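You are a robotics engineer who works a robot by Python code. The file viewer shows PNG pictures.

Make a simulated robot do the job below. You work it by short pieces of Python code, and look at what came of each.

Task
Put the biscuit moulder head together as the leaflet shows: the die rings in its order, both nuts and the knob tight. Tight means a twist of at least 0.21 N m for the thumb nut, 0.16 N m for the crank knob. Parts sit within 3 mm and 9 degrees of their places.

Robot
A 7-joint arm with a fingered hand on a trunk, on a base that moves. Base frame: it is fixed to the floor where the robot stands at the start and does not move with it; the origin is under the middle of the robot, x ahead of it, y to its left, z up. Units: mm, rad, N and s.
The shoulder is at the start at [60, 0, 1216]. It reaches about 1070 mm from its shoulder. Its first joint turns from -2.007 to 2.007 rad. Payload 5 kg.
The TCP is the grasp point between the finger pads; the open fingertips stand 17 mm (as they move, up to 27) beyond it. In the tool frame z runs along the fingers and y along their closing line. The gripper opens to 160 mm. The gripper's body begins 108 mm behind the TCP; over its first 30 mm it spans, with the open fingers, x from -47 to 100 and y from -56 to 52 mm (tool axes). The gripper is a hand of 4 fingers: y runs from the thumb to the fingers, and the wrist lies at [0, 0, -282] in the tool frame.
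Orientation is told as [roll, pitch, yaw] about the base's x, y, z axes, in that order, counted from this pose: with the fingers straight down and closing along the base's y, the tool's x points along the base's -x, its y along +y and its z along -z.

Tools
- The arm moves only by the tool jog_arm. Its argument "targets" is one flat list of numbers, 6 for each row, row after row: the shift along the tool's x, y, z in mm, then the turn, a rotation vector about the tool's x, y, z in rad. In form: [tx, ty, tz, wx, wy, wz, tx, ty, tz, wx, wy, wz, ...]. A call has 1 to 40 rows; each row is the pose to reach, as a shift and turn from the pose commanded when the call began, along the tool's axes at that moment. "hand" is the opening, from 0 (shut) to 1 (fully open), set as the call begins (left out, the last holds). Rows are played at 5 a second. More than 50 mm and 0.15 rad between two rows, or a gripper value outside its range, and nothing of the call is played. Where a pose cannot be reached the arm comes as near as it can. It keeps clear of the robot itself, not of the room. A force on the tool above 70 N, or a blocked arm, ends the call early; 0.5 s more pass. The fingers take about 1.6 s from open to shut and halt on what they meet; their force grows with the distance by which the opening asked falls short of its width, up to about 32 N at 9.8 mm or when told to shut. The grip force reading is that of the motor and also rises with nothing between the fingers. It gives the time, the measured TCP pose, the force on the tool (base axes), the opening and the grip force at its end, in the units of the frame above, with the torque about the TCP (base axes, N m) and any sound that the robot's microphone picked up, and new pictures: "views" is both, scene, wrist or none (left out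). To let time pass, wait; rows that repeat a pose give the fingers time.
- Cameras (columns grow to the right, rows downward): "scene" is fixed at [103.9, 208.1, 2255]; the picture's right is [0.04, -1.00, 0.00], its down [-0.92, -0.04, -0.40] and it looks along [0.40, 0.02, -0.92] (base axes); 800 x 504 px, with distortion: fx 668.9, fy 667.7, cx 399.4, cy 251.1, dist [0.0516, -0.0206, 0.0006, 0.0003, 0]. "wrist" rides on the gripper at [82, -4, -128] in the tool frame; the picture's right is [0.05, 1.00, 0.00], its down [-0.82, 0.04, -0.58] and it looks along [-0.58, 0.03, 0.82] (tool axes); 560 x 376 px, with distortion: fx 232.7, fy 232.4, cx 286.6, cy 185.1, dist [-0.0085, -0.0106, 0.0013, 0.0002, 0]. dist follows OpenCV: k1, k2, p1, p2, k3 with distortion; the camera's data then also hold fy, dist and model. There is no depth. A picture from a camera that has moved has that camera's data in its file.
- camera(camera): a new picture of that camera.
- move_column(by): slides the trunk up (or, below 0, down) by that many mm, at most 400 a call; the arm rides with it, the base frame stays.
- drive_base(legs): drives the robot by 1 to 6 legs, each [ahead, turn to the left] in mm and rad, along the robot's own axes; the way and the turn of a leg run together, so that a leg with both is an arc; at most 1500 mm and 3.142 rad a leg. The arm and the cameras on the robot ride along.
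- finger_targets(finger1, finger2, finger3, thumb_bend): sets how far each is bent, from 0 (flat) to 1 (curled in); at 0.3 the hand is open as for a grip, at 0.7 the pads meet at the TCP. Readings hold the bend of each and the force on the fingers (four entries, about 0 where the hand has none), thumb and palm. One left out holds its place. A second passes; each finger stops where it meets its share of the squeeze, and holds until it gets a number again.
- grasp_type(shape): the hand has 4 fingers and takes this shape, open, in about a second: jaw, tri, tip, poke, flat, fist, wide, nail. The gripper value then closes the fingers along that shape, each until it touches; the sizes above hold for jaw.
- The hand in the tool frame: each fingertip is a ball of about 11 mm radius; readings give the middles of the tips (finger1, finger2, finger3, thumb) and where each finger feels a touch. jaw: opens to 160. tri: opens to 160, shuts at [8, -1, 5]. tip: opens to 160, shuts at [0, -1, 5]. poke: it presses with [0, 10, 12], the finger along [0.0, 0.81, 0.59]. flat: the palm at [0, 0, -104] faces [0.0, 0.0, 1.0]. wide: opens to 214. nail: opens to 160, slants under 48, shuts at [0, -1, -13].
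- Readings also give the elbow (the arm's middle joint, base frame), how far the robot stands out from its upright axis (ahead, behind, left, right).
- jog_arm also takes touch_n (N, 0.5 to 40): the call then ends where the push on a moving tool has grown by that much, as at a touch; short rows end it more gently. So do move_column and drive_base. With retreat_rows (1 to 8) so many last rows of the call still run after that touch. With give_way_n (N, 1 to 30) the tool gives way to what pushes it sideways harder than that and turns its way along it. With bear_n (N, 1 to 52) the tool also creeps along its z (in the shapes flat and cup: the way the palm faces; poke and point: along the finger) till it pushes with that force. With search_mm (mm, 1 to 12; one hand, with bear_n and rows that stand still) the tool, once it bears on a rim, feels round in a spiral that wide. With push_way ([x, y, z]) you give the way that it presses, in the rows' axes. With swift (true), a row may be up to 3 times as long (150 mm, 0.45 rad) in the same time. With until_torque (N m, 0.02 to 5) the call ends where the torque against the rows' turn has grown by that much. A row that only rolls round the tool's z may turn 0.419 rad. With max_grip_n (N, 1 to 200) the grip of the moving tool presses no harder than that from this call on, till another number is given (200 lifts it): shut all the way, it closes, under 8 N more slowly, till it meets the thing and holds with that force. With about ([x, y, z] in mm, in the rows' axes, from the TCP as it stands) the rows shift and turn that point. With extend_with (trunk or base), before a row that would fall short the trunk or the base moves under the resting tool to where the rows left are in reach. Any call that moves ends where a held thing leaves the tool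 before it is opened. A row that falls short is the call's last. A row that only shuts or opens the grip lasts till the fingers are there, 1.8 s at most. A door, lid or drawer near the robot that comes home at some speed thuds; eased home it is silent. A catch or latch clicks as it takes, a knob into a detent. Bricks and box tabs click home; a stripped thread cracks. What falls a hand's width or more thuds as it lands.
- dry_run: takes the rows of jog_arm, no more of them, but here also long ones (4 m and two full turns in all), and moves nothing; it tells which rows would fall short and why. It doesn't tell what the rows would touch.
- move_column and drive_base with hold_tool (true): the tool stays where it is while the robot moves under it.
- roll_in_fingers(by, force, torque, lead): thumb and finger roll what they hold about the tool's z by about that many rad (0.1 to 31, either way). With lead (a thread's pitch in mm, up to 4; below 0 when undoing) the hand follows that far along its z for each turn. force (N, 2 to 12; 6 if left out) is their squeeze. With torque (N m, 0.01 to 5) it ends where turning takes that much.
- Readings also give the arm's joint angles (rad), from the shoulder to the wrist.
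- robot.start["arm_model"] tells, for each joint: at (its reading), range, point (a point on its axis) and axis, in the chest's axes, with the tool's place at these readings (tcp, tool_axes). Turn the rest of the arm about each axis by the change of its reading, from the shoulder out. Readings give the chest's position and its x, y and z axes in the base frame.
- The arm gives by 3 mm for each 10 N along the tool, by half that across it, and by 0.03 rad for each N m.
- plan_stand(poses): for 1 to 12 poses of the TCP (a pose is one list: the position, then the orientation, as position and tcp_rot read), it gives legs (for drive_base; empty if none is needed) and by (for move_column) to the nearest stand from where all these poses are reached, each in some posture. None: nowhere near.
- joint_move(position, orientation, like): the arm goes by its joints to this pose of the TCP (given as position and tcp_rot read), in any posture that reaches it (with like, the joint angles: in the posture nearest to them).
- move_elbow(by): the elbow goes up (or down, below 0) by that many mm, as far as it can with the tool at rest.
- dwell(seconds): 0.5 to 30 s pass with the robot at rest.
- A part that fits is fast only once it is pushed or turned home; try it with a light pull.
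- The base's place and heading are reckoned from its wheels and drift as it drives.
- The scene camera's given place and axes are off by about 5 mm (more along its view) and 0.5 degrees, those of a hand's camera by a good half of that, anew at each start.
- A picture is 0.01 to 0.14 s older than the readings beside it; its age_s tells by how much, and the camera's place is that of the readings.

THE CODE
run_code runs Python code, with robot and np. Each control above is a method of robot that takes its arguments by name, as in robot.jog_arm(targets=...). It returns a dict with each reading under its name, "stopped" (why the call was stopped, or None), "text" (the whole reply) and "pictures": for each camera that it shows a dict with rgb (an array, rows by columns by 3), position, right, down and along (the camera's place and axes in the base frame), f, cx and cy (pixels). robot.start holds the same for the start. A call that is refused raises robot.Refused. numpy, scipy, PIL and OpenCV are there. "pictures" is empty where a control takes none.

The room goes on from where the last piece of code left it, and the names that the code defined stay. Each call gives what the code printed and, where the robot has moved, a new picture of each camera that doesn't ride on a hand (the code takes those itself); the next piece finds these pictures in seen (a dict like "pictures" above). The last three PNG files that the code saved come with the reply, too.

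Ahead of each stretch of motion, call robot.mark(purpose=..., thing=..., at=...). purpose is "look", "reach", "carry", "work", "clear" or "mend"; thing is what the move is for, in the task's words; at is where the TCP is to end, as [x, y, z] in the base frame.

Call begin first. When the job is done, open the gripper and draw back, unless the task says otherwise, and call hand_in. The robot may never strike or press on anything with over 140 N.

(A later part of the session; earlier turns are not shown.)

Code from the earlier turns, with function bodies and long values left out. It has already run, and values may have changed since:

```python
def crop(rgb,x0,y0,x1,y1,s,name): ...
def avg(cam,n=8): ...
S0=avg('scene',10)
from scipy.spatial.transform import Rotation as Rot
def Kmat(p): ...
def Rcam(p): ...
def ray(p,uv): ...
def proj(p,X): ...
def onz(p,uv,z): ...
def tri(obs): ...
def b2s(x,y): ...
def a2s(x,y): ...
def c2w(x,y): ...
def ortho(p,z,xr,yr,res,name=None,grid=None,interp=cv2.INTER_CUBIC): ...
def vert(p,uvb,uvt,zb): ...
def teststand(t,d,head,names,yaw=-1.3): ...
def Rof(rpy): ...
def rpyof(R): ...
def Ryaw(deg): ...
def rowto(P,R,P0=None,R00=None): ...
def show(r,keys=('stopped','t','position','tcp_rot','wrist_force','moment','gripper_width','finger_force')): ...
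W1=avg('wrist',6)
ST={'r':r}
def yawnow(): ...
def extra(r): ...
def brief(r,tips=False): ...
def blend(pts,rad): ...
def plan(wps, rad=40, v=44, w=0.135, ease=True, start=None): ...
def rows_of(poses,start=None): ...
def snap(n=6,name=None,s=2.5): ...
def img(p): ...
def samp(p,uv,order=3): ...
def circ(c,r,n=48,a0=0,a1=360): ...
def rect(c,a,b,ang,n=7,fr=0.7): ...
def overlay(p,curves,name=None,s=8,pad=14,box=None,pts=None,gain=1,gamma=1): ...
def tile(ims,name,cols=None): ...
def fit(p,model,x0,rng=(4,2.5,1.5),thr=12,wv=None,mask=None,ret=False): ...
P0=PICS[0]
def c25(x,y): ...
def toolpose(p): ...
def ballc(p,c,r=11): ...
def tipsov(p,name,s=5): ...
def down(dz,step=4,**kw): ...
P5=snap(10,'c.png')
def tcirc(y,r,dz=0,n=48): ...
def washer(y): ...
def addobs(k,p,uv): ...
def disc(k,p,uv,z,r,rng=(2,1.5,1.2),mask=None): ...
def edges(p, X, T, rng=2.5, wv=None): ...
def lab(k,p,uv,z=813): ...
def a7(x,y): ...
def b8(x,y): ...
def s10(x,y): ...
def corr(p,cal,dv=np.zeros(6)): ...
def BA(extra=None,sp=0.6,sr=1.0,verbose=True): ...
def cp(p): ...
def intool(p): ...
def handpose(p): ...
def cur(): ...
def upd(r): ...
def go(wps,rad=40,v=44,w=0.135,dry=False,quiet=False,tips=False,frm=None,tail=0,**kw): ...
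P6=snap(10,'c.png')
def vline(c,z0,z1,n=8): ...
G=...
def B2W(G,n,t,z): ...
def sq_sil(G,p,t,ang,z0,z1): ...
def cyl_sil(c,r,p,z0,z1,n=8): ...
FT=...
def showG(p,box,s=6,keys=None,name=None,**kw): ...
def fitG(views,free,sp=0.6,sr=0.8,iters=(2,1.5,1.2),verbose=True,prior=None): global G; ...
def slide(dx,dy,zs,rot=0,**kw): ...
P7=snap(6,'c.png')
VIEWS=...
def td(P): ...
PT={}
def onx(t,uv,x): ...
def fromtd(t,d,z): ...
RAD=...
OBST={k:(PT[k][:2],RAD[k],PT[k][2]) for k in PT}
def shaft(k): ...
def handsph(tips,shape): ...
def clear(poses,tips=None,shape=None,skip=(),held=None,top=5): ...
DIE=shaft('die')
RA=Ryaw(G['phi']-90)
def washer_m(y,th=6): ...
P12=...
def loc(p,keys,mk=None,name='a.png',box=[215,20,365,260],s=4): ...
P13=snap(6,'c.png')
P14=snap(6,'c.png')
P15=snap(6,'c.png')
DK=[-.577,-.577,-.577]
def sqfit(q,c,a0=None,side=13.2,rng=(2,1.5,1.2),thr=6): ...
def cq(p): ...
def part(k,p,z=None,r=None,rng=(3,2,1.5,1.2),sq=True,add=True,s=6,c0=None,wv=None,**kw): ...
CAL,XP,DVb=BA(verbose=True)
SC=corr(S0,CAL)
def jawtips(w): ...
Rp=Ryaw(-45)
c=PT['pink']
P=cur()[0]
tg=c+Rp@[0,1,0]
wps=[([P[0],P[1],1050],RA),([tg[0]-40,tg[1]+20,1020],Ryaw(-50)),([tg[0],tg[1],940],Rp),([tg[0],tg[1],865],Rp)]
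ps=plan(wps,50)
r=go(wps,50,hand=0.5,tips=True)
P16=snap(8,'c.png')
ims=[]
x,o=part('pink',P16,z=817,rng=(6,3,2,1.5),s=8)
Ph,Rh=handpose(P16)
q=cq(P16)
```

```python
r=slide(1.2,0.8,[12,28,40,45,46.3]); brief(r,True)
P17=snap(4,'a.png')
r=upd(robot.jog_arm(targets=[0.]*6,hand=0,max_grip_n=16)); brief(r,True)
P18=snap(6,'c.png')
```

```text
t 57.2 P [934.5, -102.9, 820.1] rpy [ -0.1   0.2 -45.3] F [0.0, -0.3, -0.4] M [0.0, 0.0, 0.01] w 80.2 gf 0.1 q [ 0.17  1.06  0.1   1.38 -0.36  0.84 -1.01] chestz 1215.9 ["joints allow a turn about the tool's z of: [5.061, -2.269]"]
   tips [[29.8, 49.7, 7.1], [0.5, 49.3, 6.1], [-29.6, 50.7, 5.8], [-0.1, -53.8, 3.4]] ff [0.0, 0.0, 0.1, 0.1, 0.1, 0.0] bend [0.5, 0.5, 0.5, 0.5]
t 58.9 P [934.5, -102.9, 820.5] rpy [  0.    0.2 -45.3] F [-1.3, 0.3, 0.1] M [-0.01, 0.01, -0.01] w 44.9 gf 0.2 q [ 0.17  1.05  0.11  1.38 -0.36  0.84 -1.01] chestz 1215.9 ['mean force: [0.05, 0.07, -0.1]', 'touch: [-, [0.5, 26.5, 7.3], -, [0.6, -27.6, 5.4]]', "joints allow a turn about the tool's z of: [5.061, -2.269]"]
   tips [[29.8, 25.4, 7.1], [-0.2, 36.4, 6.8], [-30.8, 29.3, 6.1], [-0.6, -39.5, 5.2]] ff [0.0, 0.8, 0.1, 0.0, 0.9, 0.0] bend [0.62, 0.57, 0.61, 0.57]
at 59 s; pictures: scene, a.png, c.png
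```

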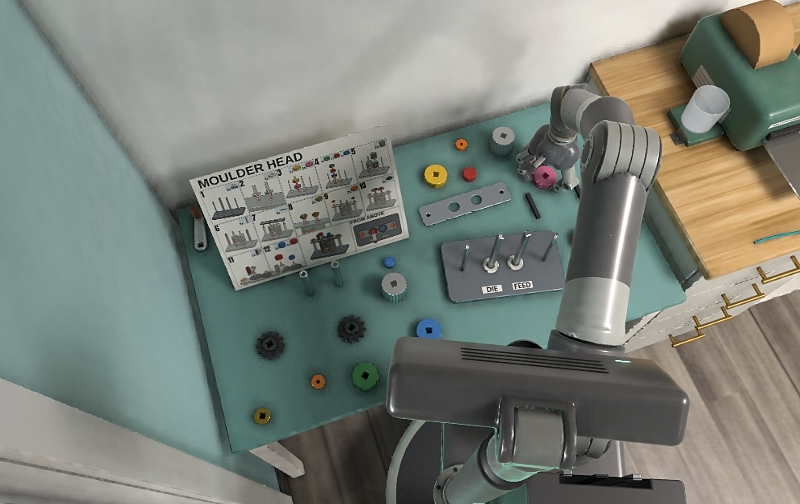

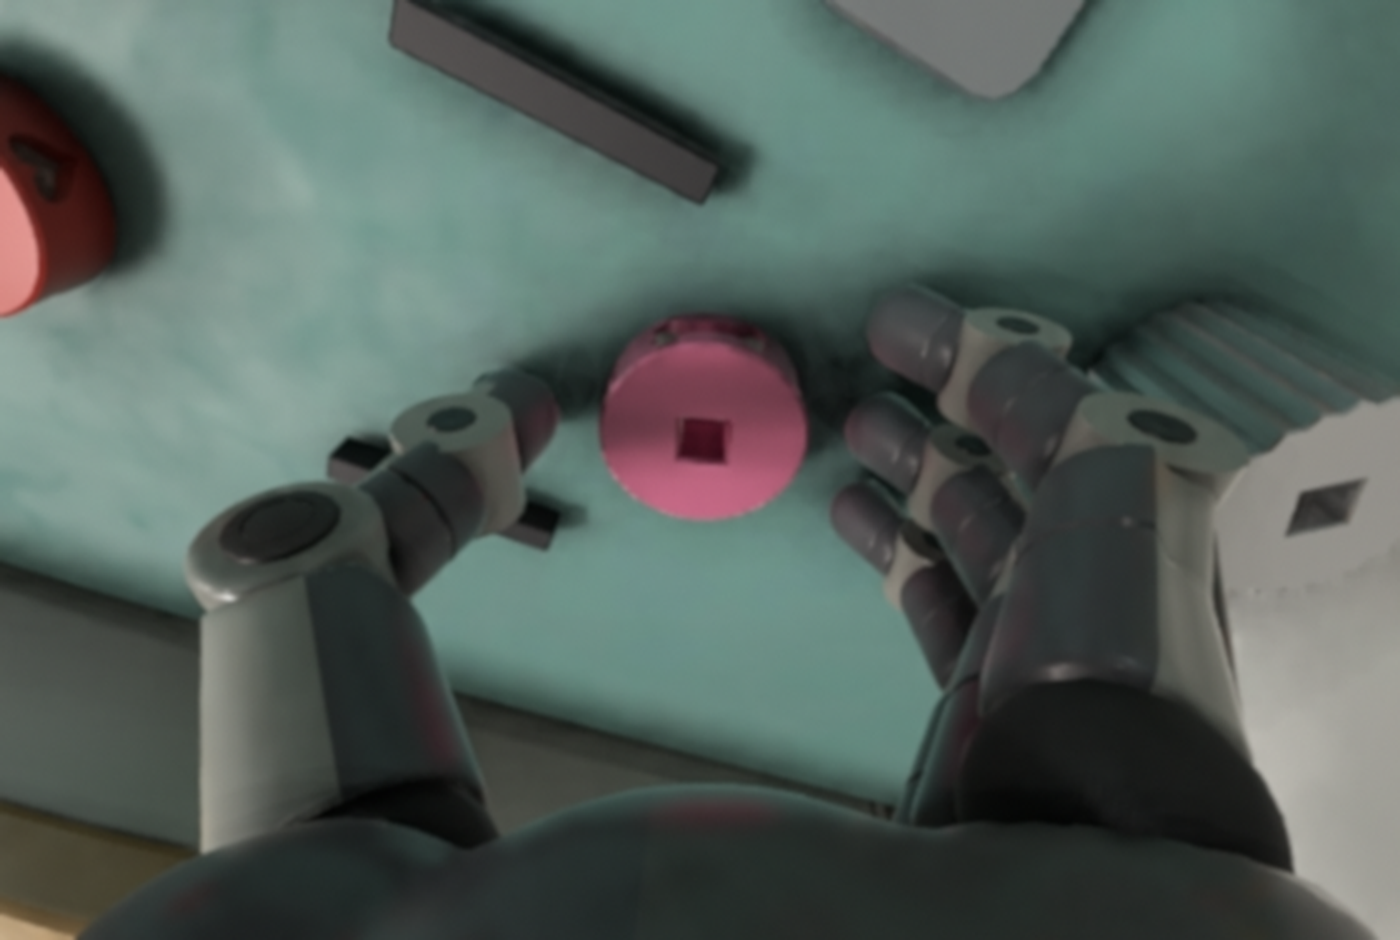

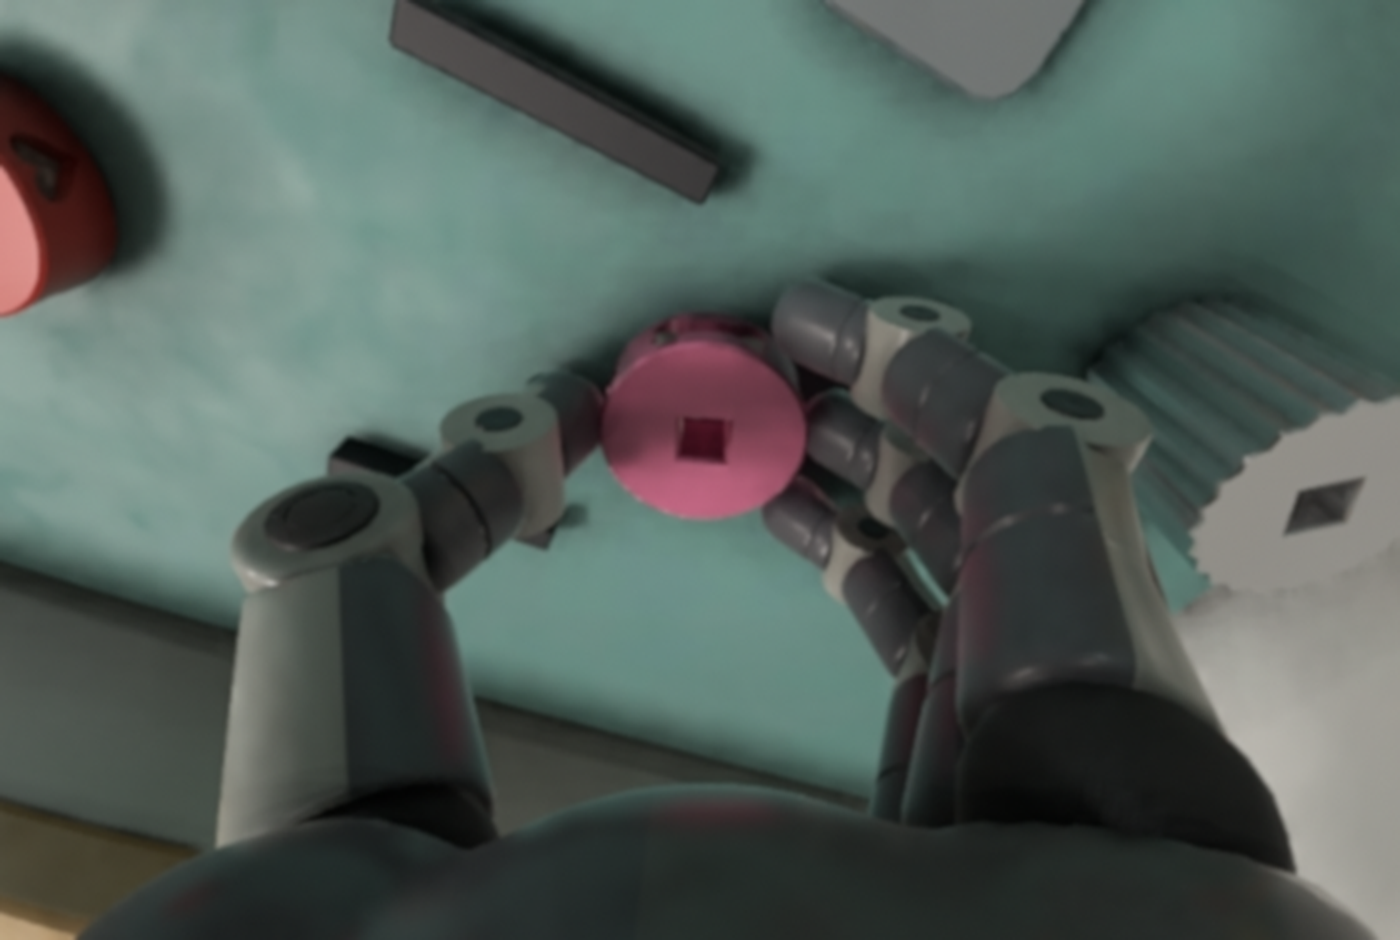

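```python
robot.mark(purpose='carry',thing='pink die ring',at=[DIE[0],DIE[1],897])
r=slide(0,0,[0,0,0,0,-4,-14,-30]); brief(r,True)
P19=snap(6,'c.png')
def ring_m(y,r=27.6,side=13.0):
    a=tcirc(y,r); ang=np.arange(48)*7.5
    X,T=rect([0,0,0],side,side,y[5],n=9,fr=.7); R=Rot.from_rotvec([np.radians(y[3]),np.radians(y[4]),0])
    return np.vstack([a[0],np.array(y[:3])+R.apply(X)]),np.vstack([a[1],R.apply(T)])
ims=[]
for p in (P17,P18,P19):
    t=intool(p); x,res,n=fit(t,ring_m,[0,-.5,2,0,0,0],rng=(3,2,1.5,1.2),thr=8); print(x,res,n); ims.append(overlay(t,[ring_m(x)[0],tcirc(x,27.6,20)[0]],None,5,pad=8))
tile(ims,'a.png')
```

```text
t 60.8 P [934.9, -104.4, 850.2] rpy [  0.    0.2 -45.3] F [0.4, 0.4, -0.5] M [-0.01, 0.04, -0.02] w 39.9 gf 16.1 q [ 0.17  1.    0.11  1.4  -0.36  0.88 -1.02] chestz 1215.9 ['touch: [[22.5, 14.5, 5.7], [0.1, 26.3, 6.2], [-24.1, 15.9, 5.8], [0.0, -27.5, 3.9]]', "joints allow a turn about the tool's z of: [5.061, -2.269]"]
   tips [[30.4, 17.0, 6.3], [-0.3, 35.1, 5.9], [-30.5, 20.5, 6.1], [-0.4, -37.7, 4.8]] ff [4.8, 5.5, 5.1, 0.0, 14.5, 0.0] bend [0.67, 0.58, 0.65, 0.57]
[-0.25 -0.38  1.59 -1.48 -1.17  2.09] 0.1982251364058275 76
[-0.05 -0.67  1.49 -3.2  -0.56 -2.32] 0.27681022241254294 76
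[-0.53 -0.5  -0.47 -0.23  2.48  2.08] 0.22932086033499463 68
at 61 s; pictures: scene, c.png, a.png
```

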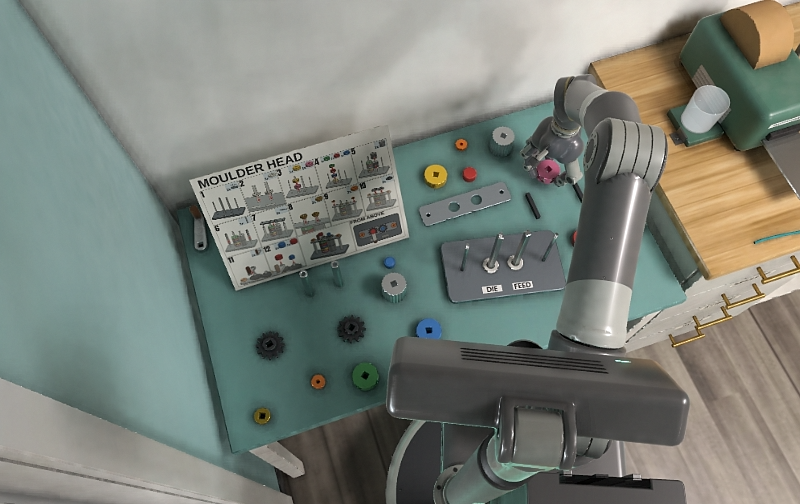

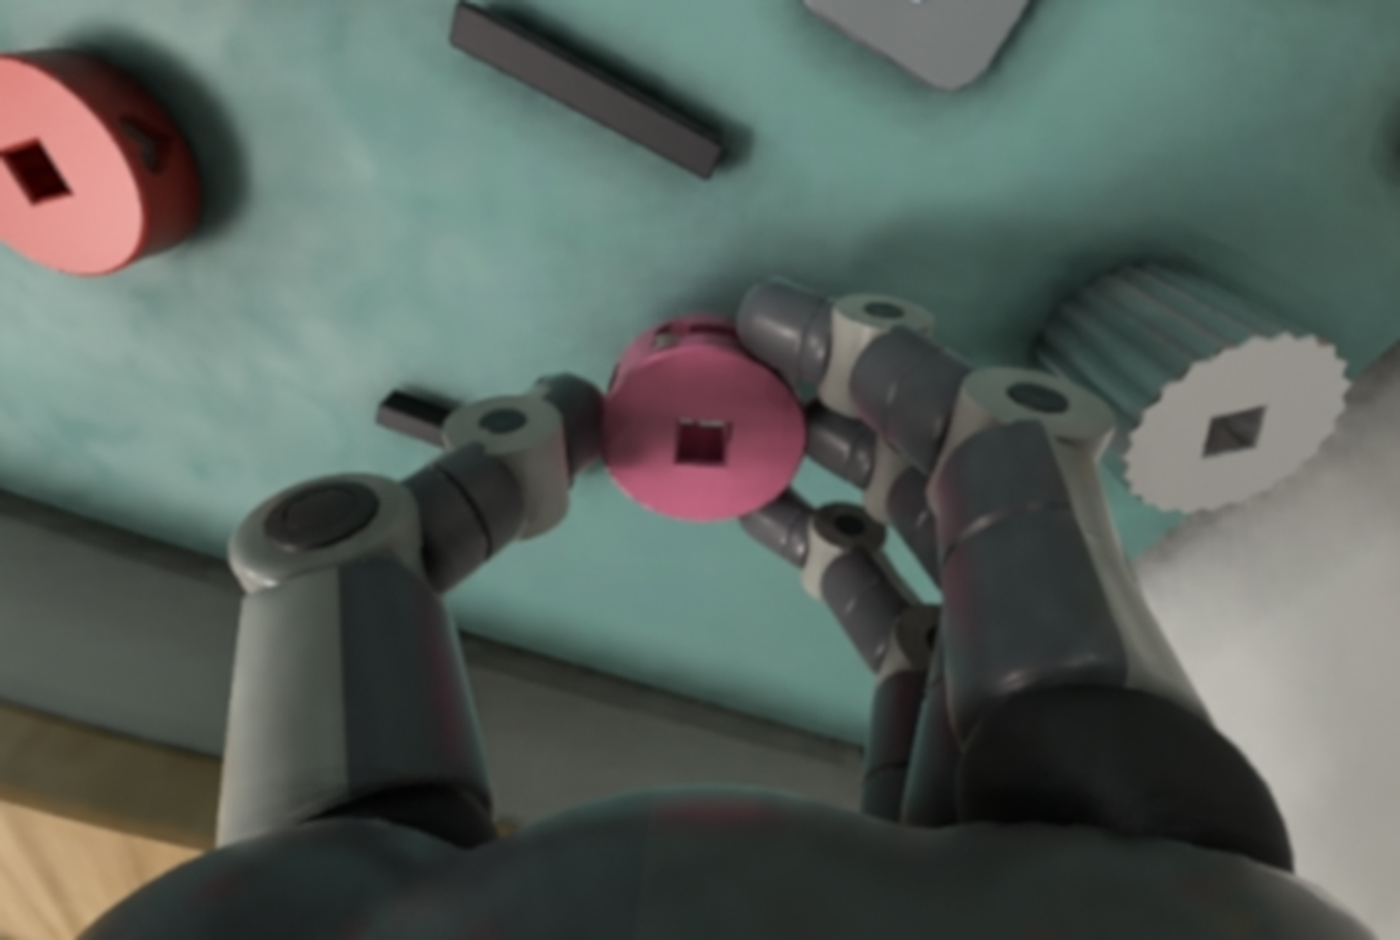

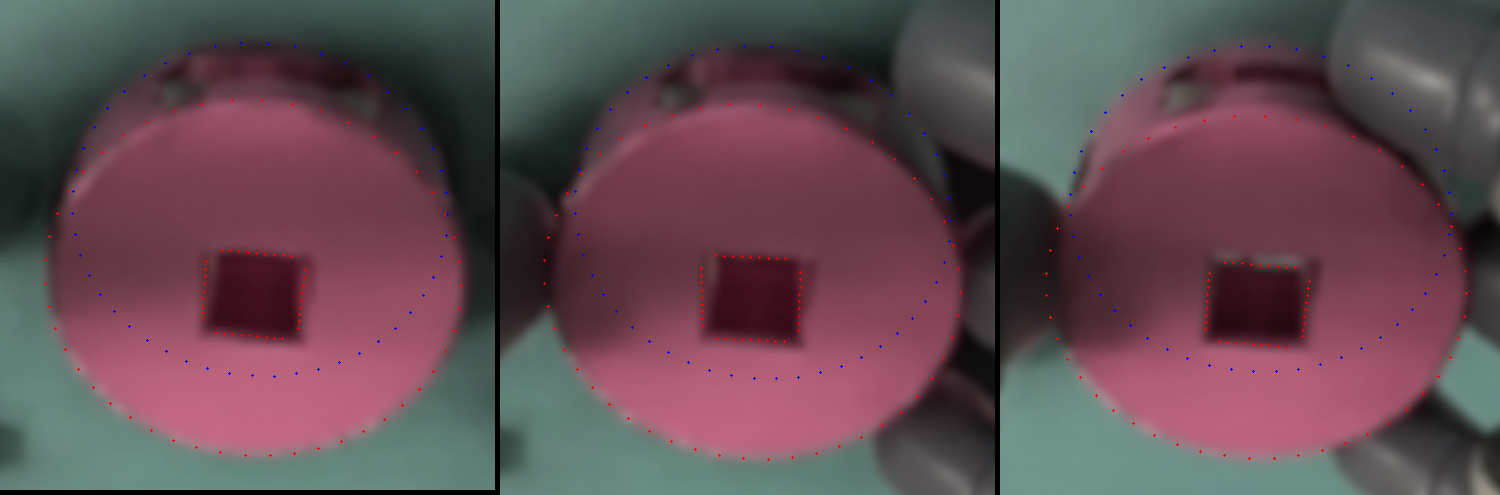

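```python
ims=[];L=[]
for p in (W1,P0,P5,P6,P16,P17):
    x,o=part('pink',p,z=819,r=27.3,rng=(2,1.5,1.2),s=4); L.append((cq(p),proj(cq(p),[x[0],x[1],819])))
print(tri(L)); print(tri(L[2:]))
L=[]
for p in (W1,P0,P7,P12,P16):
    x,o=part('red',p,z=819,r=27.3,rng=(3,2,1.5,1.2),s=3,c0=[769.5,-191]); L.append((cq(p),proj(cq(p),[x[0],x[1],819])))
print(tri(L))
q=cq(P16); x,o=part('red',P16,z=819,r=27.3,rng=(3,2,1.5,1.2),s=3,c0=[769.5,-191])
overlay(q,[circ([x[0],x[1],819],x[2],96)[0],circ([x[0],x[1],799],x[2],96)[0],rect([o[0],o[1],819],o[2],o[2],o[3],fr=1)[0]],'a.png',9,box=[0,10,110,110]);
```

```text
pink [ 932.93 -107.37   28.06] 0.15 42 [ 932.81 -107.51   12.48   46.5 ]
pink [ 928.29 -106.25   27.5 ] 0.1 48 [ 927.28 -106.23   11.47   48.96]
pink [ 933.3  -104.41   28.11] 0.2 48 [ 933.42 -104.73   11.55   39.8 ]
pink [ 933.46 -104.66   27.96] 0.11 48 [ 933.49 -104.9    11.25   47.85]
pink [ 934.24 -103.81   27.28] 0.23 38 [ 933.3  -104.1    12.5    44.94]
pink [ 934.78 -103.95   27.63] 0.23 44 [ 934.48 -104.55   13.04   45.84]
(array([ 935.75, -105.61,  815.51]), [array([-0.05,  0.05]), array([-0.07,  0.26]), array([ 0.1 , -0.14]), array([ 0.01, -0.49]), array([-0.27,  0.77]), array([-0.69, -0.52])])
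(array([ 935.13, -105.12,  816.88]), [array([ 0.24, -0.05]), array([ 0.2 , -0.32]), array([-0.37,  0.61]), array([-0.84, -0.4 ])])
red [ 769.52 -193.26   28.03] 0.17 44 [ 769.94 -193.49   12.3    56.42]
red [ 765.36 -191.13   27.2 ] 0.1 46 [ 766.49 -191.23   11.42   59.97]
red [ 769.77 -187.89   26.86] 0.11 42 [ 769.27 -188.62   11.56   57.5 ]
red [ 769.55 -188.7    27.41] 0.09 47 [ 769.63 -189.78   11.4    57.18]
red [ 771.62 -189.73   26.82] 0.15 38 [ 771.38 -189.87   13.64   56.42]
(array([ 770.45, -192.  ,  815.56]), [array([ 0.14, -0.16]), array([-0.14,  0.54]), array([-0.49, -0.03]), array([-0.07,  0.01]), array([1.47, 0.35])])
red [ 771.62 -189.73   26.82] 0.15 38 [ 771.38 -189.87   13.64   56.42]
at 61 s; pictures: a.png
```

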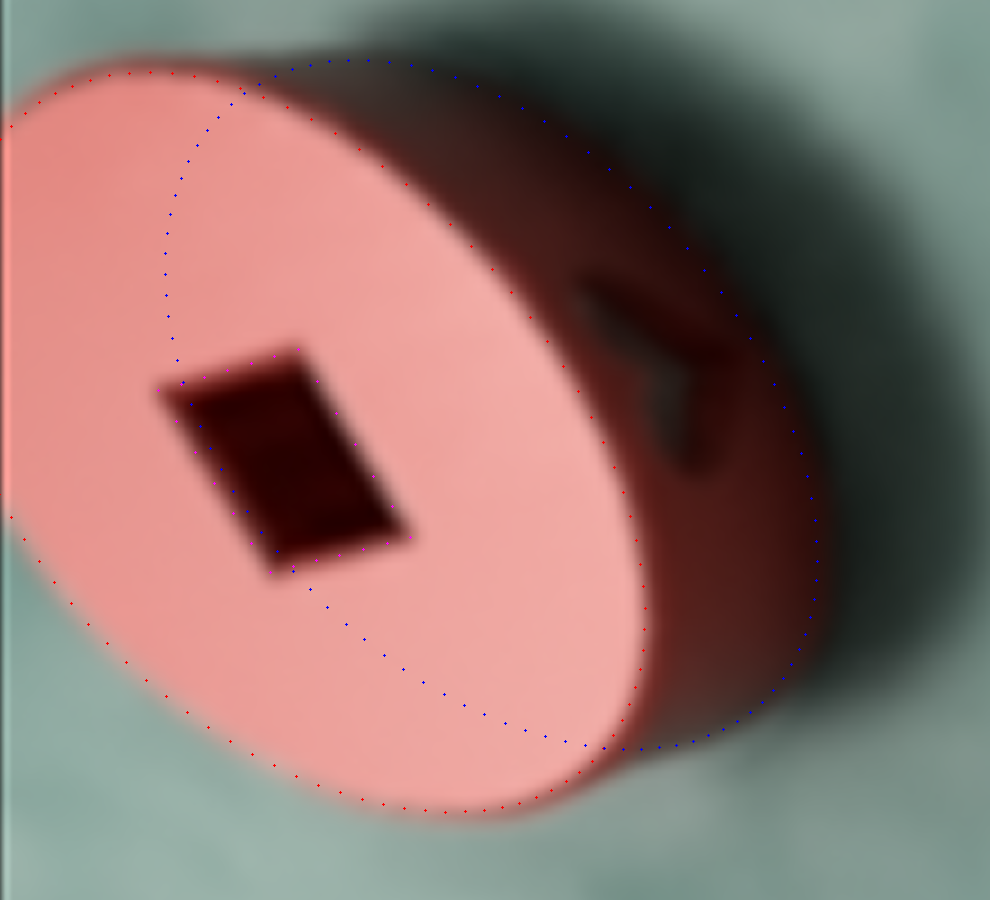

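```python
def heldring(r=27.5,z0=0,z1=21):
    a=np.radians(np.arange(0,360,45)); return np.vstack([np.c_[(r-5)*np.cos(a),(r-5)*np.sin(a),np.full(8,z),np.full(8,5)] for z in (z0+5,z1-5)]+[[[0,0,z1-5,5]]])
OBST.pop('pink'); OBST.pop('wL')
P=cur()[0]; tg=DIE-RA@[-0.2,-0.6,0]
wps=[([P[0],P[1],960],Rp),([tg[0]+70,tg[1]-30,1045],Ryaw(-72)),([tg[0],tg[1],1045],RA),([tg[0],tg[1],1026],RA)]
ps=plan(wps,50); print(len(ps),clear(ps,held=heldring()))
r=go(wps,50,tips=True); P20=snap(8,'c.png')
def ring_m(y,r=27.4,side=13.6):
    a=tcirc(y,r); ang=np.arange(48)*7.5
    X,T=rect([0,0,0],side,side,y[5],n=9,fr=.7); R=Rot.from_rotvec([np.radians(y[3]),np.radians(y[4]),0])
    return np.vstack([a[0],np.array(y[:3])+R.apply(X)]),np.vstack([a[1],R.apply(T)])
showG(P20,[215,20,365,260],5,name='a.png');
```

```text
11 [('die', (9.0, 10, 46)), ('feed', (33.3, 10, 42)), ('table', (39.8, 0, 38)), ('roll2', (54.2, 0, 14)), ('pL', (59.4, 10, 6))]
t 63.5 P [690.4, 31.4, 1025.5] rpy [  0.1  -0.2 -79.8] F [-0.6, -0.2, 0.1] M [-0.02, -0.03, 0.03] w 40.2 gf 15.7 q [-0.12  0.22  0.06  2.24 -0.23  0.8  -0.18] chestz 1215.9 ['touch: [[22.9, 13.6, 6.1], [0.0, 27.3, 6.7], [-24.1, 16.5, 5.5], [-0.3, -28.2, 3.8]]', "joints allow a turn about the tool's z of: [5.236, -3.491]"]
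   tips [[30.4, 17.0, 6.3], [-0.3, 35.1, 5.9], [-30.5, 20.5, 6.1], [-0.4, -37.7, 4.8]] ff [4.7, 5.5, 6.0, 0.0, 14.3, 0.0] bend [0.67, 0.58, 0.65, 0.57]
at 63 s; pictures: scene, c.png, a.png
```

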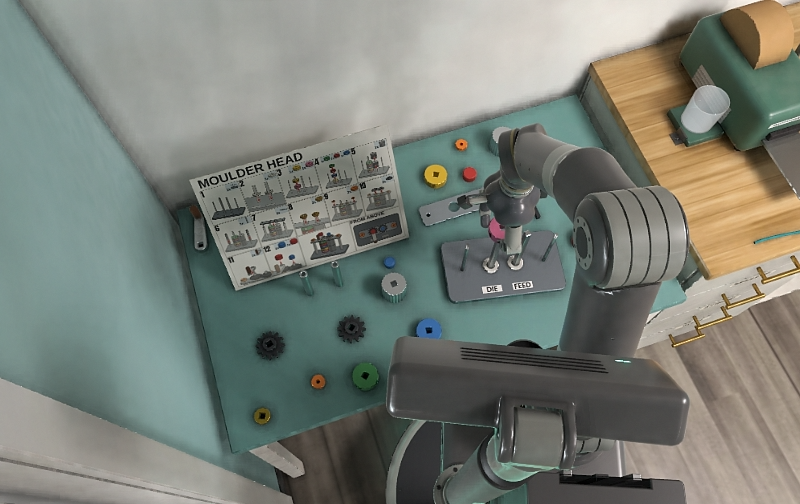

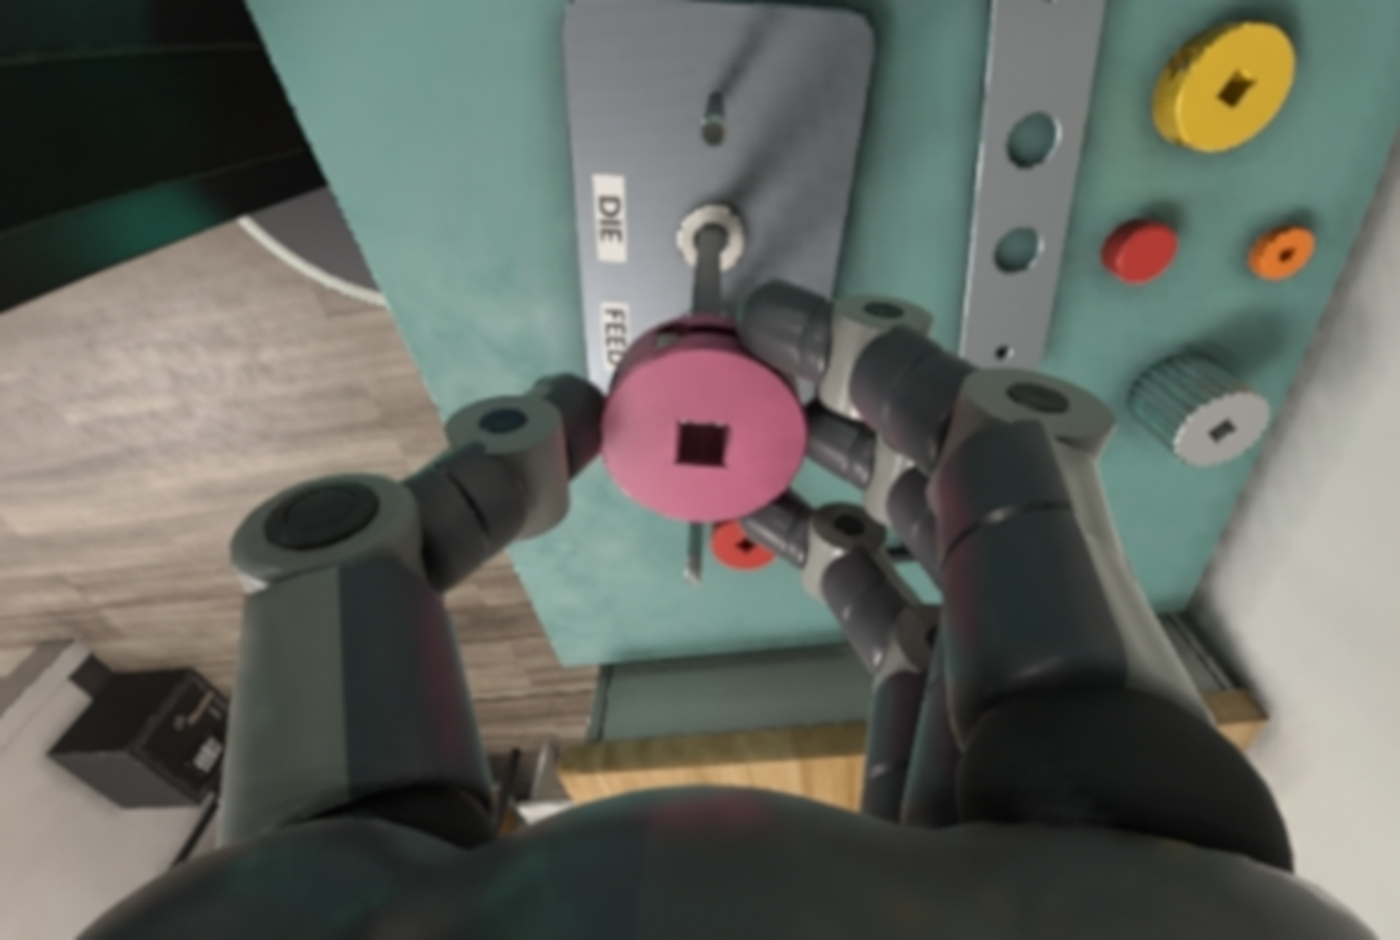

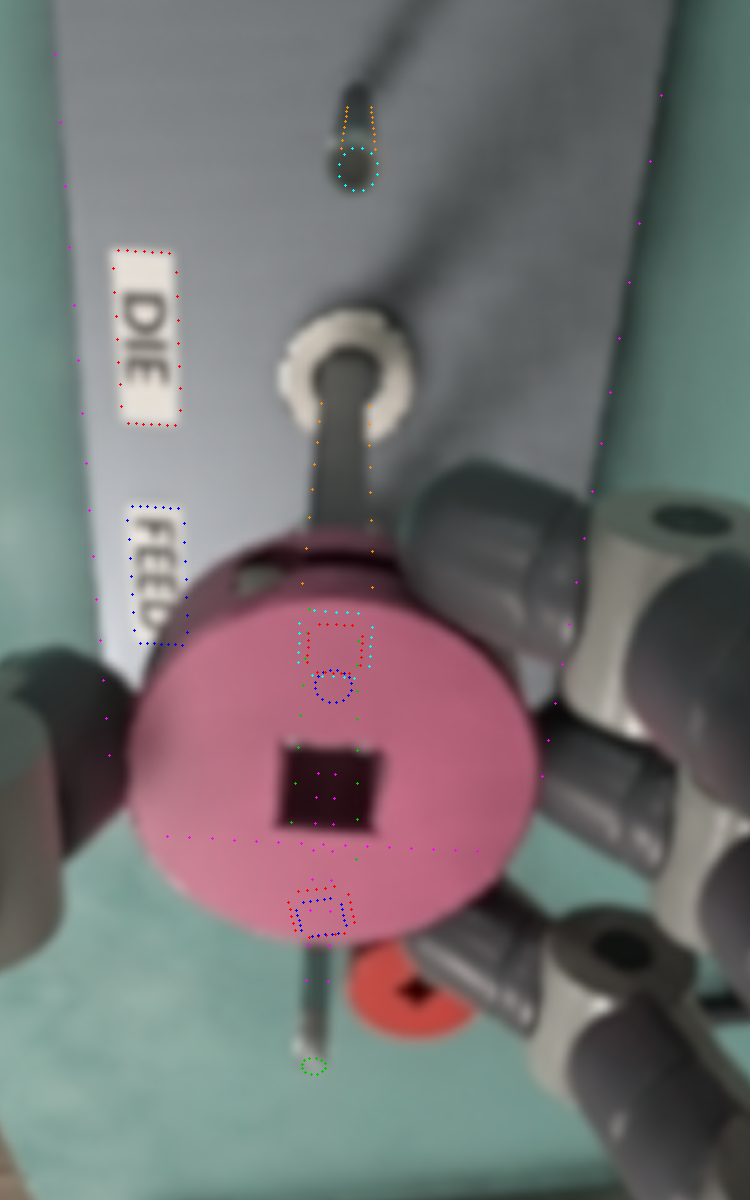

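```python
G['rP']=3.2
FT['Dsil']=lambda G,p:sq_sil(G,p,G['s'],0,G['zp']+G.get('h0',50),G['zD']-12)
notring=lambda u,v:((u-281)**2+(v-168)**2>46**2)&~((u>293)&(v>108)&(v<240))&~((u<245)&(v>146))
VIEWS2=VIEWS+[(P12,['lDIE','lFEED','Dsil','PLtop','Ftop2'],lambda u,v:(v<148)|(v>204)),(P15,['lDIE','PLtop','Dtop'],lambda u,v:(v<148)|(v>285)&(v<298)),(P20,['lDIE','lFEED','Dsil','PLtop'],notring)]
fitG(VIEWS2,['ox','oy','phi','zp','s','zF','zD','zS','ln','lt','sp','zP','rP'],iters=(2.5,1.5,1.2))
DIE=shaft('die'); FEED=shaft('feed')
Ph,Rh=handpose(P20); t=intool(P20); x,res,n=fit(t,ring_m,[-.5,-.5,0,0,2,0],rng=(2,1.5,1.2),thr=8); print(x,res,n)
tile([overlay(t,[ring_m(x)[0],tcirc(x,27.4,21)[0]],None,7,pad=8),showG(P15,[230,20,330,140],6)],'a.png')
print(DIE,Ph,np.degrees(rpyof(Rh)),Rh.T@(DIE-Ph))
```

```text
{'ox': (695.08, 0.25), 'oy': (0.58, 0.26), 'phi': (10.09, 0.04), 'zp': (812.95, 0.4), 's': (28.93, 0.13), 'zF': (981.28, 0.31), 'zD': (982.65, 0.37), 'zS': (995.17, 0.33), 'ln': (-55.22, 0.1), 'lt': (35.11, 0.05), 'sp': (95.13, 0.14), 'zP': (957.89, 0.39), 'rP': (3.11, 0.06)}
dv [ 0.25 -0.27  0.09 -0.43  0.67  0.07] sd [0.3  0.31 0.41]
dv [-0.09  0.19  0.34 -1.81  0.04  0.56] sd [0.27 0.31 0.4 ]
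dv [-0.6   0.2   0.1  -3.37 -0.03  0.12] sd [0.43 0.56 0.51]
dv [-0.06 -0.23 -1.39 -0.36  0.14 -0.01] sd [0.4  0.48 0.77]
dv [-0.12  0.37 -0.01  0.01  0.06  0.19] sd [0.41 0.41 0.45]
dv [-0.33 -0.46 -0.35  0.14  1.99 -0.14] sd [0.26 0.28 0.31]
dv [ 0.3  -0.01  0.23 -0.26  0.89 -0.53] sd [0.32 0.31 0.41]
dv [ 0.07  0.   -0.26  0.33 -3.74  0.26] sd [0.29 0.31 0.38]
dv [ 0.64  0.16  0.6  -0.57  0.16 -0.  ] sd [0.33 0.34 0.67]
[('lDIE', 28, 0.3), ('lFEED', 28, 0.4), ('Dsil', 16, 0.7), ('Fsil', 16, 0.4), ('Dtop', 18, 0.4), ('stud', 14, 0.8), ('PRtop', 12, 0.4), ('lDIE', 28, 0.4), ('lFEED', 28, 0.4), ('Dsil', 15, 0.7), ('Fsil', 15, 0.4), ('Dtop', 19, 0.8), ('stud', 9, 0.2), ('PRtop', 11, 0.4), ('lDIE', 28, 0.6), ('lFEED', 28, 0.7), ('Ftop', 11, 0.8), ('PRtop', 9, 0.9), ('lDIE', 28, 0.4), ('lFEED', 28, 0.3), ('lDIE', 28, 0.9), ('lFEED', 19, 0.3), ('Dsil', 15, 0.8), ('Dtop', 11, 0.4), ('stud', 15, 0.1), ('Ftop2', 17, 0.7), ('Ftop', 14, 0.5), ('lDIE', 28, 0.4), ('lFEED', 17, 0.7), ('Dsil', 16, 0.6), ('PLtop', 12, 0.4), ('Ftop2', 18, 0.6), ('lDIE', 22, 0.6), ('PLtop', 6, 0.9), ('Dtop', 5, 0.2), ('lDIE', 28, 0.3), ('lFEED', 13, 0.6), ('Dsil', 10, 0.4), ('PLtop', 12, 0.4)]
[-1.51  0.08  1.17  0.81  0.33  1.68] 0.23216917150126687 80
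[690.01  29.06 982.65] [ 690.79   30.47 1025.51] [ -0.02  -0.22 -79.84] [-1.08 -0.99 42.86]
at 63 s; pictures: a.png
```

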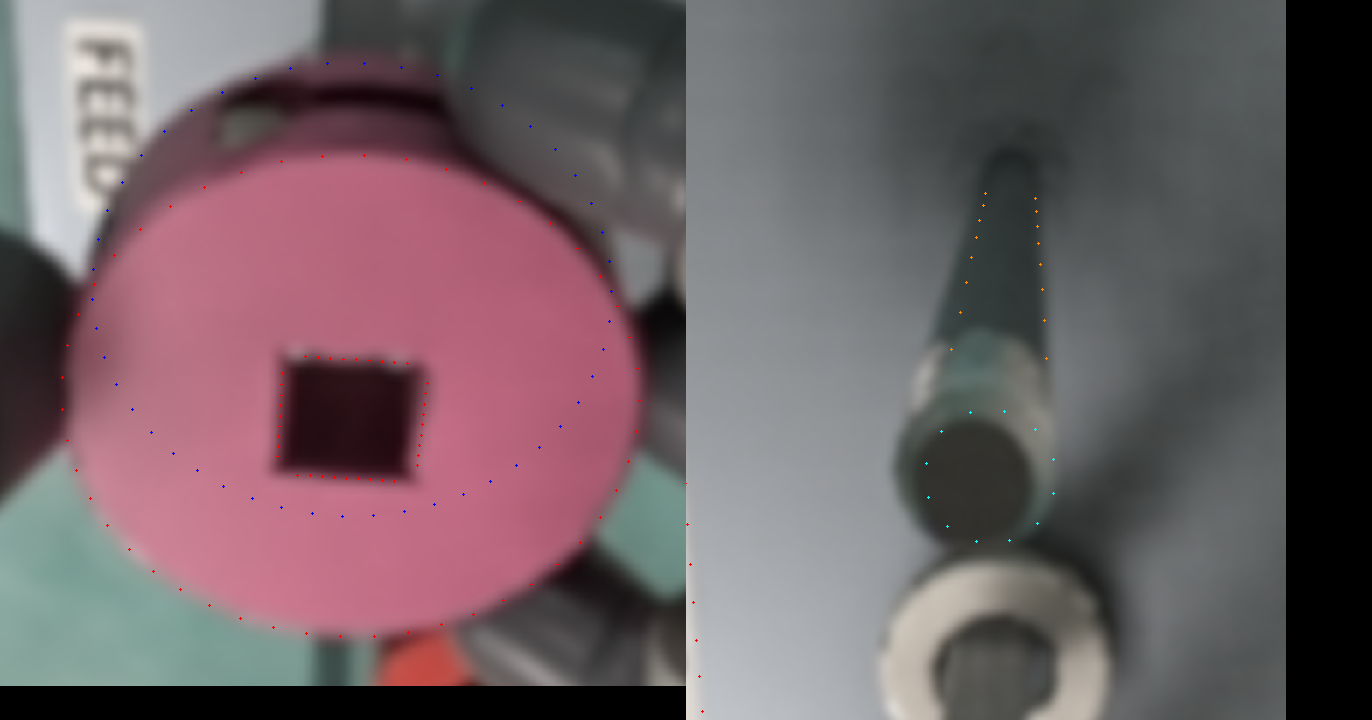

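```python
zs=[5,10,14,17,19.5,22,24.5,27,31]+list(np.arange(36,127,5))+[128]
r=slide(0,-0.6,zs,touch_n=8); brief(r,True)
P21=snap(6,'c.png')
```

```text
t 69.6 P [689.6, 31.1, 896.3] rpy [ -0.1  -0.1 -79.8] F [-0.9, -0.2, -0.6] M [-0.01, 0.0, 0.05] w 40.0 gf 10.8 q [-0.14  0.52  0.04  2.26 -0.17  0.42 -0.04] chestz 1215.9 ['touch: [[23.4, 14.2, 6.1], [0.5, 27.1, 6.1], [-24.2, 15.8, 6.5], [0.4, -28.0, 3.9]]', "joints allow a turn about the tool's z of: [4.538, -3.665]"]
   tips [[30.4, 17.0, 6.3], [-0.3, 35.1, 5.9], [-30.5, 20.5, 6.1], [-0.4, -37.7, 4.8]] ff [5.0, 4.9, 6.2, 0.0, 12.4, 0.1] bend [0.67, 0.58, 0.65, 0.57]
at 70 s; pictures: scene, c.png
```

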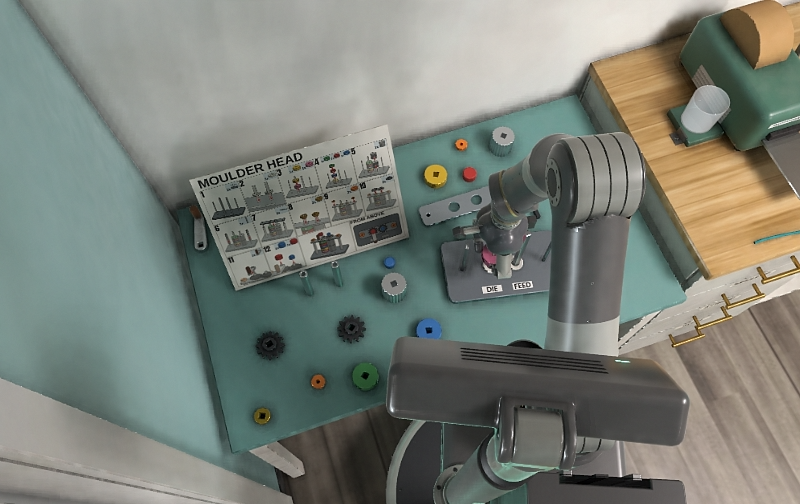

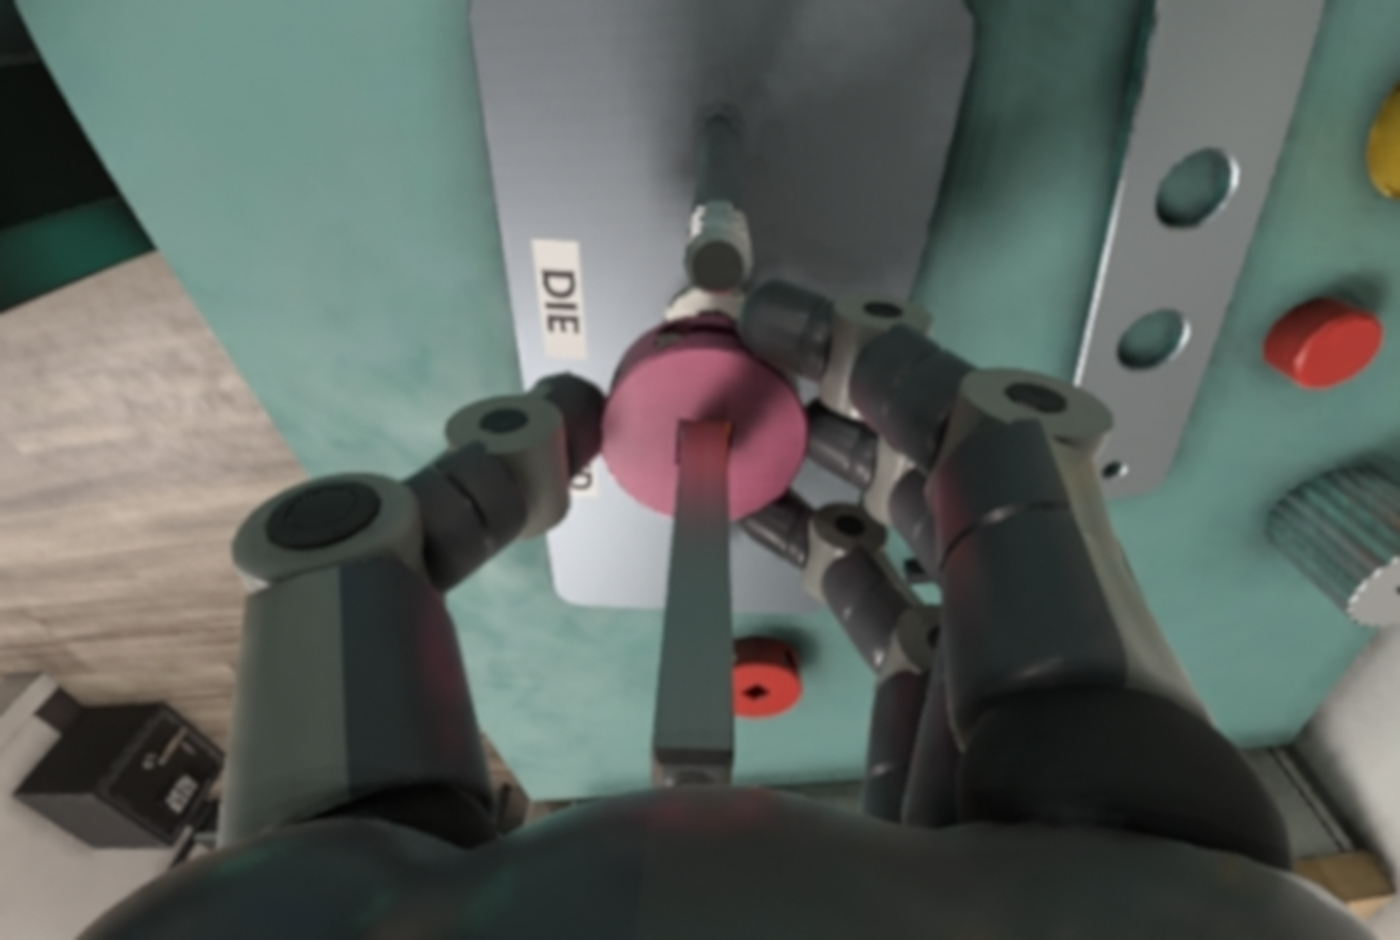

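```python
def br_m(y,hole=True):
    # y: cx,cy,z,ang,len,wid,s,rh,sp,rp
    R=Rot.from_euler('z',y[3],degrees=True); c=np.array(y[:3]); parts=[rect(c,y[5],y[4],y[3],n=21,fr=.8)]
    for tt,rr in ((y[6],y[7]),(-y[6],y[7]),(y[8],y[9]),(-y[8],y[9])): parts.append(circ(c+R.apply([0,tt,0]),rr,20))
    return np.vstack([p[0] for p in parts]),np.vstack([p[1] for p in parts])
L=[]
hs=[tri([(cq(P12),c25(1052,139)),(cq(P15),c25(1187,185)),(SC,b2s(321,534))]),tri([(cq(P12),c25(1035,253)),(cq(P15),c25(1146,336)),(cq(P7),c25(1222,174)),(SC,b2s(432,498))]),tri([(cq(P12),c25(1017,359)),(cq(P15),c25(1108,467)),(cq(P5),c25(1027,240)),(SC,b2s(559,459))])]
for h in hs: print(h)
BRG=np.array([*(hs[0][0]+hs[1][0])/2,21.5,228,52,29,13.5,95,5])
ims=[]
for p in (S0,P12,P15,P20):
    q=cq(p); z=BRG[2]; x,res,n=fit(q,lambda y:br_m([y[0],y[1],z,*y[2:]]),np.r_[BRG[:2],BRG[3:]],rng=(3,2,1.5)); print(x,res,n)
    if p is S0: xs=x
    if p in (S0,) : ims.append(overlay(q,[br_m([x[0],x[1],z,*x[2:]])[0]],None,8,pad=8))
tile(ims,'a.png')
```

```text
(array([843.9 , 115.57, 808.37]), [array([-0.72,  0.03]), array([-0.08,  0.91]), array([-0.37, -0.2 ])])
(array([868.83,  61.89, 803.01]), [array([-0.35, -0.03]), array([-0.83,  0.32]), array([0.44, 0.57]), array([-0.41, -0.17])])
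(array([893.71,  -0.28, 802.66]), [array([0.04, 0.21]), array([-0.71,  0.07]), array([-0.1 , -0.14]), array([-0.22, -0.26])])
[854.88  88.21  22.06 223.48  53.79  28.95  13.31  94.93   4.23] 0.1038118409824877 164
[855.38  88.41  21.7  222.7   54.1   28.76  12.77  94.36   3.6 ] 0.10665767851621771 103
[855.16  88.86  21.64 231.01  54.32  28.72  12.83  94.24   3.96] 0.10517144586949036 97
[855.65  88.96  21.8  239.33  54.24  28.92  12.81  94.21   3.48] 0.10583907469256476 107
at 70 s; pictures: a.png
```

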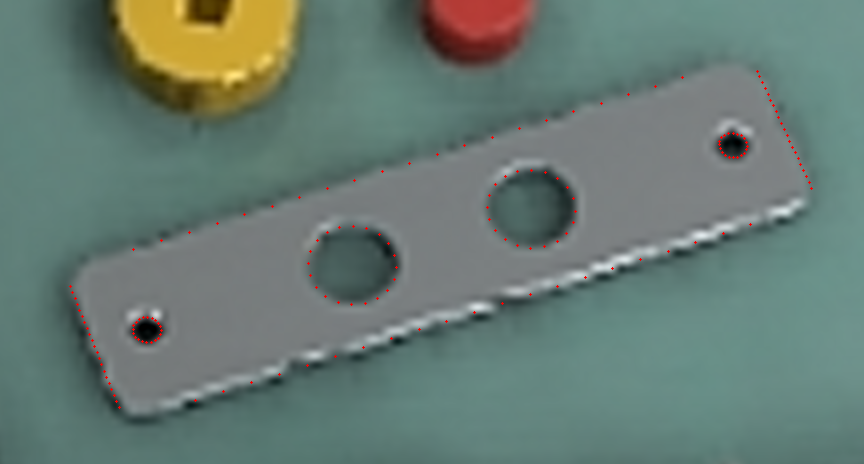

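```python
BRG=np.array([855.3,88.5,805,21.8,224,54,29,13.2,95,4.5])
for i,tt in enumerate(np.linspace(-88,88,7)): OBST['br%d'%i]=(BRG[:2]+Rot.from_euler('z',BRG[3],degrees=True).apply([0,tt,0])[:2],28,806)
def jawtips(w):
    y=w/2+10; return [[30,y,6],[0,y,6],[-30,y,6],[0,-y-3,4]]
def go(wps,rad=40,v=44,w=0.135,dry=False,quiet=False,tips=False,frm=None,tail=0,head=0,**kw):
    if frm is not None: ST['P']=np.array(frm,float)
    poses=[cur()]*head+plan(wps,rad,v,w); poses+=[poses[-1]]*tail; rows=rows_of(poses)
    assert len(poses)<=40,len(poses)
    d=robot.dry_run(targets=rows)
    if dry or 'every row is in reach' not in d['text']:
        print(len(poses),'rows',d['text'])
        if dry: return d
        if 'extend_with' not in kw: raise Exception('not in reach')
    r=robot.jog_arm(targets=rows,**kw)
    old=ST['cR']; ST['cR']=poses[-1][1]
    if r['stopped'] and Rot.from_matrix(old.T@poses[-1][1]).magnitude()>0.01:
        if Rot.from_matrix(Rof(r['tcp_rot']).T@poses[-1][1]).magnitude()>0.03: ST['cR']=Rof(r['tcp_rot']); print('cR resynced')
    upd(r)
    if not quiet: brief(r,tips)
    return r
PT['yellow']=np.array([926,162.2,819.]); Rp=Ryaw(-99.3); c=PT['yellow']; P=cur()[0]; tg=c+Rp@[0,.8,0]
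wps=[([P[0],P[1],1050],RA),([tg[0]-30,tg[1]-15,1000],Ryaw(-95)),([tg[0],tg[1],930],Rp),([tg[0],tg[1],862],Rp)]
ps=plan(wps,50); print(len(ps),clear(ps,jawtips(80),'jaw'),clear(ps+[(np.r_[tg[:2],819],Rp)],jawtips(80),'jaw',top=7))
robot.mark(purpose='clear',thing='pink die ring',at=[P[0],P[1],1030])
r=upd(robot.jog_arm(targets=[0.]*6*2,hand=0.5)); brief(r,True)
P22=snap(4,'a.png')
robot.mark(purpose='reach',thing='yellow die ring',at=[tg[0],tg[1],819])
r=go(wps,50,tips=True)
P23=snap(8,'c.png'); ims=[]
x,o=part('yellow',P23,z=819,r=27.4,rng=(6,3,2,1.5),s=8); Ph,Rh=handpose(P23); print(Ph,Rh.T@(np.r_[x[:2],819]-Ph))
```

```text
14 [('die', (2.5, 0, 0)), ('leaf', (20.3, 11, 4)), ('yellow', (32.5, 13, 12)), ('feed', (32.9, 0, 0)), ('back', (37.2, 12, 10))] [('die', (2.5, 0, 0)), ('table', (3.0, 14, 6)), ('br5', (11.3, 14, 24)), ('yellow', (11.9, 14, 12)), ('br6', (13.5, 14, 24)), ('leaf', (20.3, 11, 4)), ('br4', (23.8, 14, 24))]
t 71.2 P [689.6, 31.0, 896.6] rpy [  0.1  -0.1 -79.8] F [0.0, 0.8, -0.7] M [-0.03, -0.01, 0.0] w 80.6 gf 0.0 q [-0.14  0.52  0.04  2.26 -0.17  0.42 -0.04] chestz 1215.9 ['mean force: [0.03, 0.37, -0.1]', "joints allow a turn about the tool's z of: [4.538, -3.665]"]
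   tips [[31.6, 50.1, 5.4], [0.0, 51.6, 6.6], [-30.5, 50.4, 5.8], [0.1, -53.9, 3.5]] ff [0.0, 0.1, 0.0, 0.0, 0.0, 0.0] bend [0.5, 0.5, 0.5, 0.49]
t 74.4 P [928.2, 163.8, 860.6] rpy [  0.   -0.2 -99.1] F [0.6, -0.3, -0.2] M [-0.01, 0.03, 0.04] w 80.5 gf 0.0 q [-0.31  1.03  0.    1.3  -0.26  0.96  0.23] chestz 1215.9 ["joints allow a turn about the tool's z of: [3.665, -3.665]"]
   tips [[31.6, 50.1, 5.4], [0.0, 51.6, 6.6], [-30.5, 50.4, 5.8], [0.1, -53.9, 3.5]] ff [0.0, 0.0, 0.1, 0.0, 0.0, 0.0] bend [0.5, 0.5, 0.5, 0.49]
yellow [925.21 162.04  27.29] 0.2 48 [924.79 162.03  12.92  80.77]
[926.24 161.41 859.85] [ 0.6  -0.92 40.85]
at 74 s; pictures: scene, a.png, c.png
```

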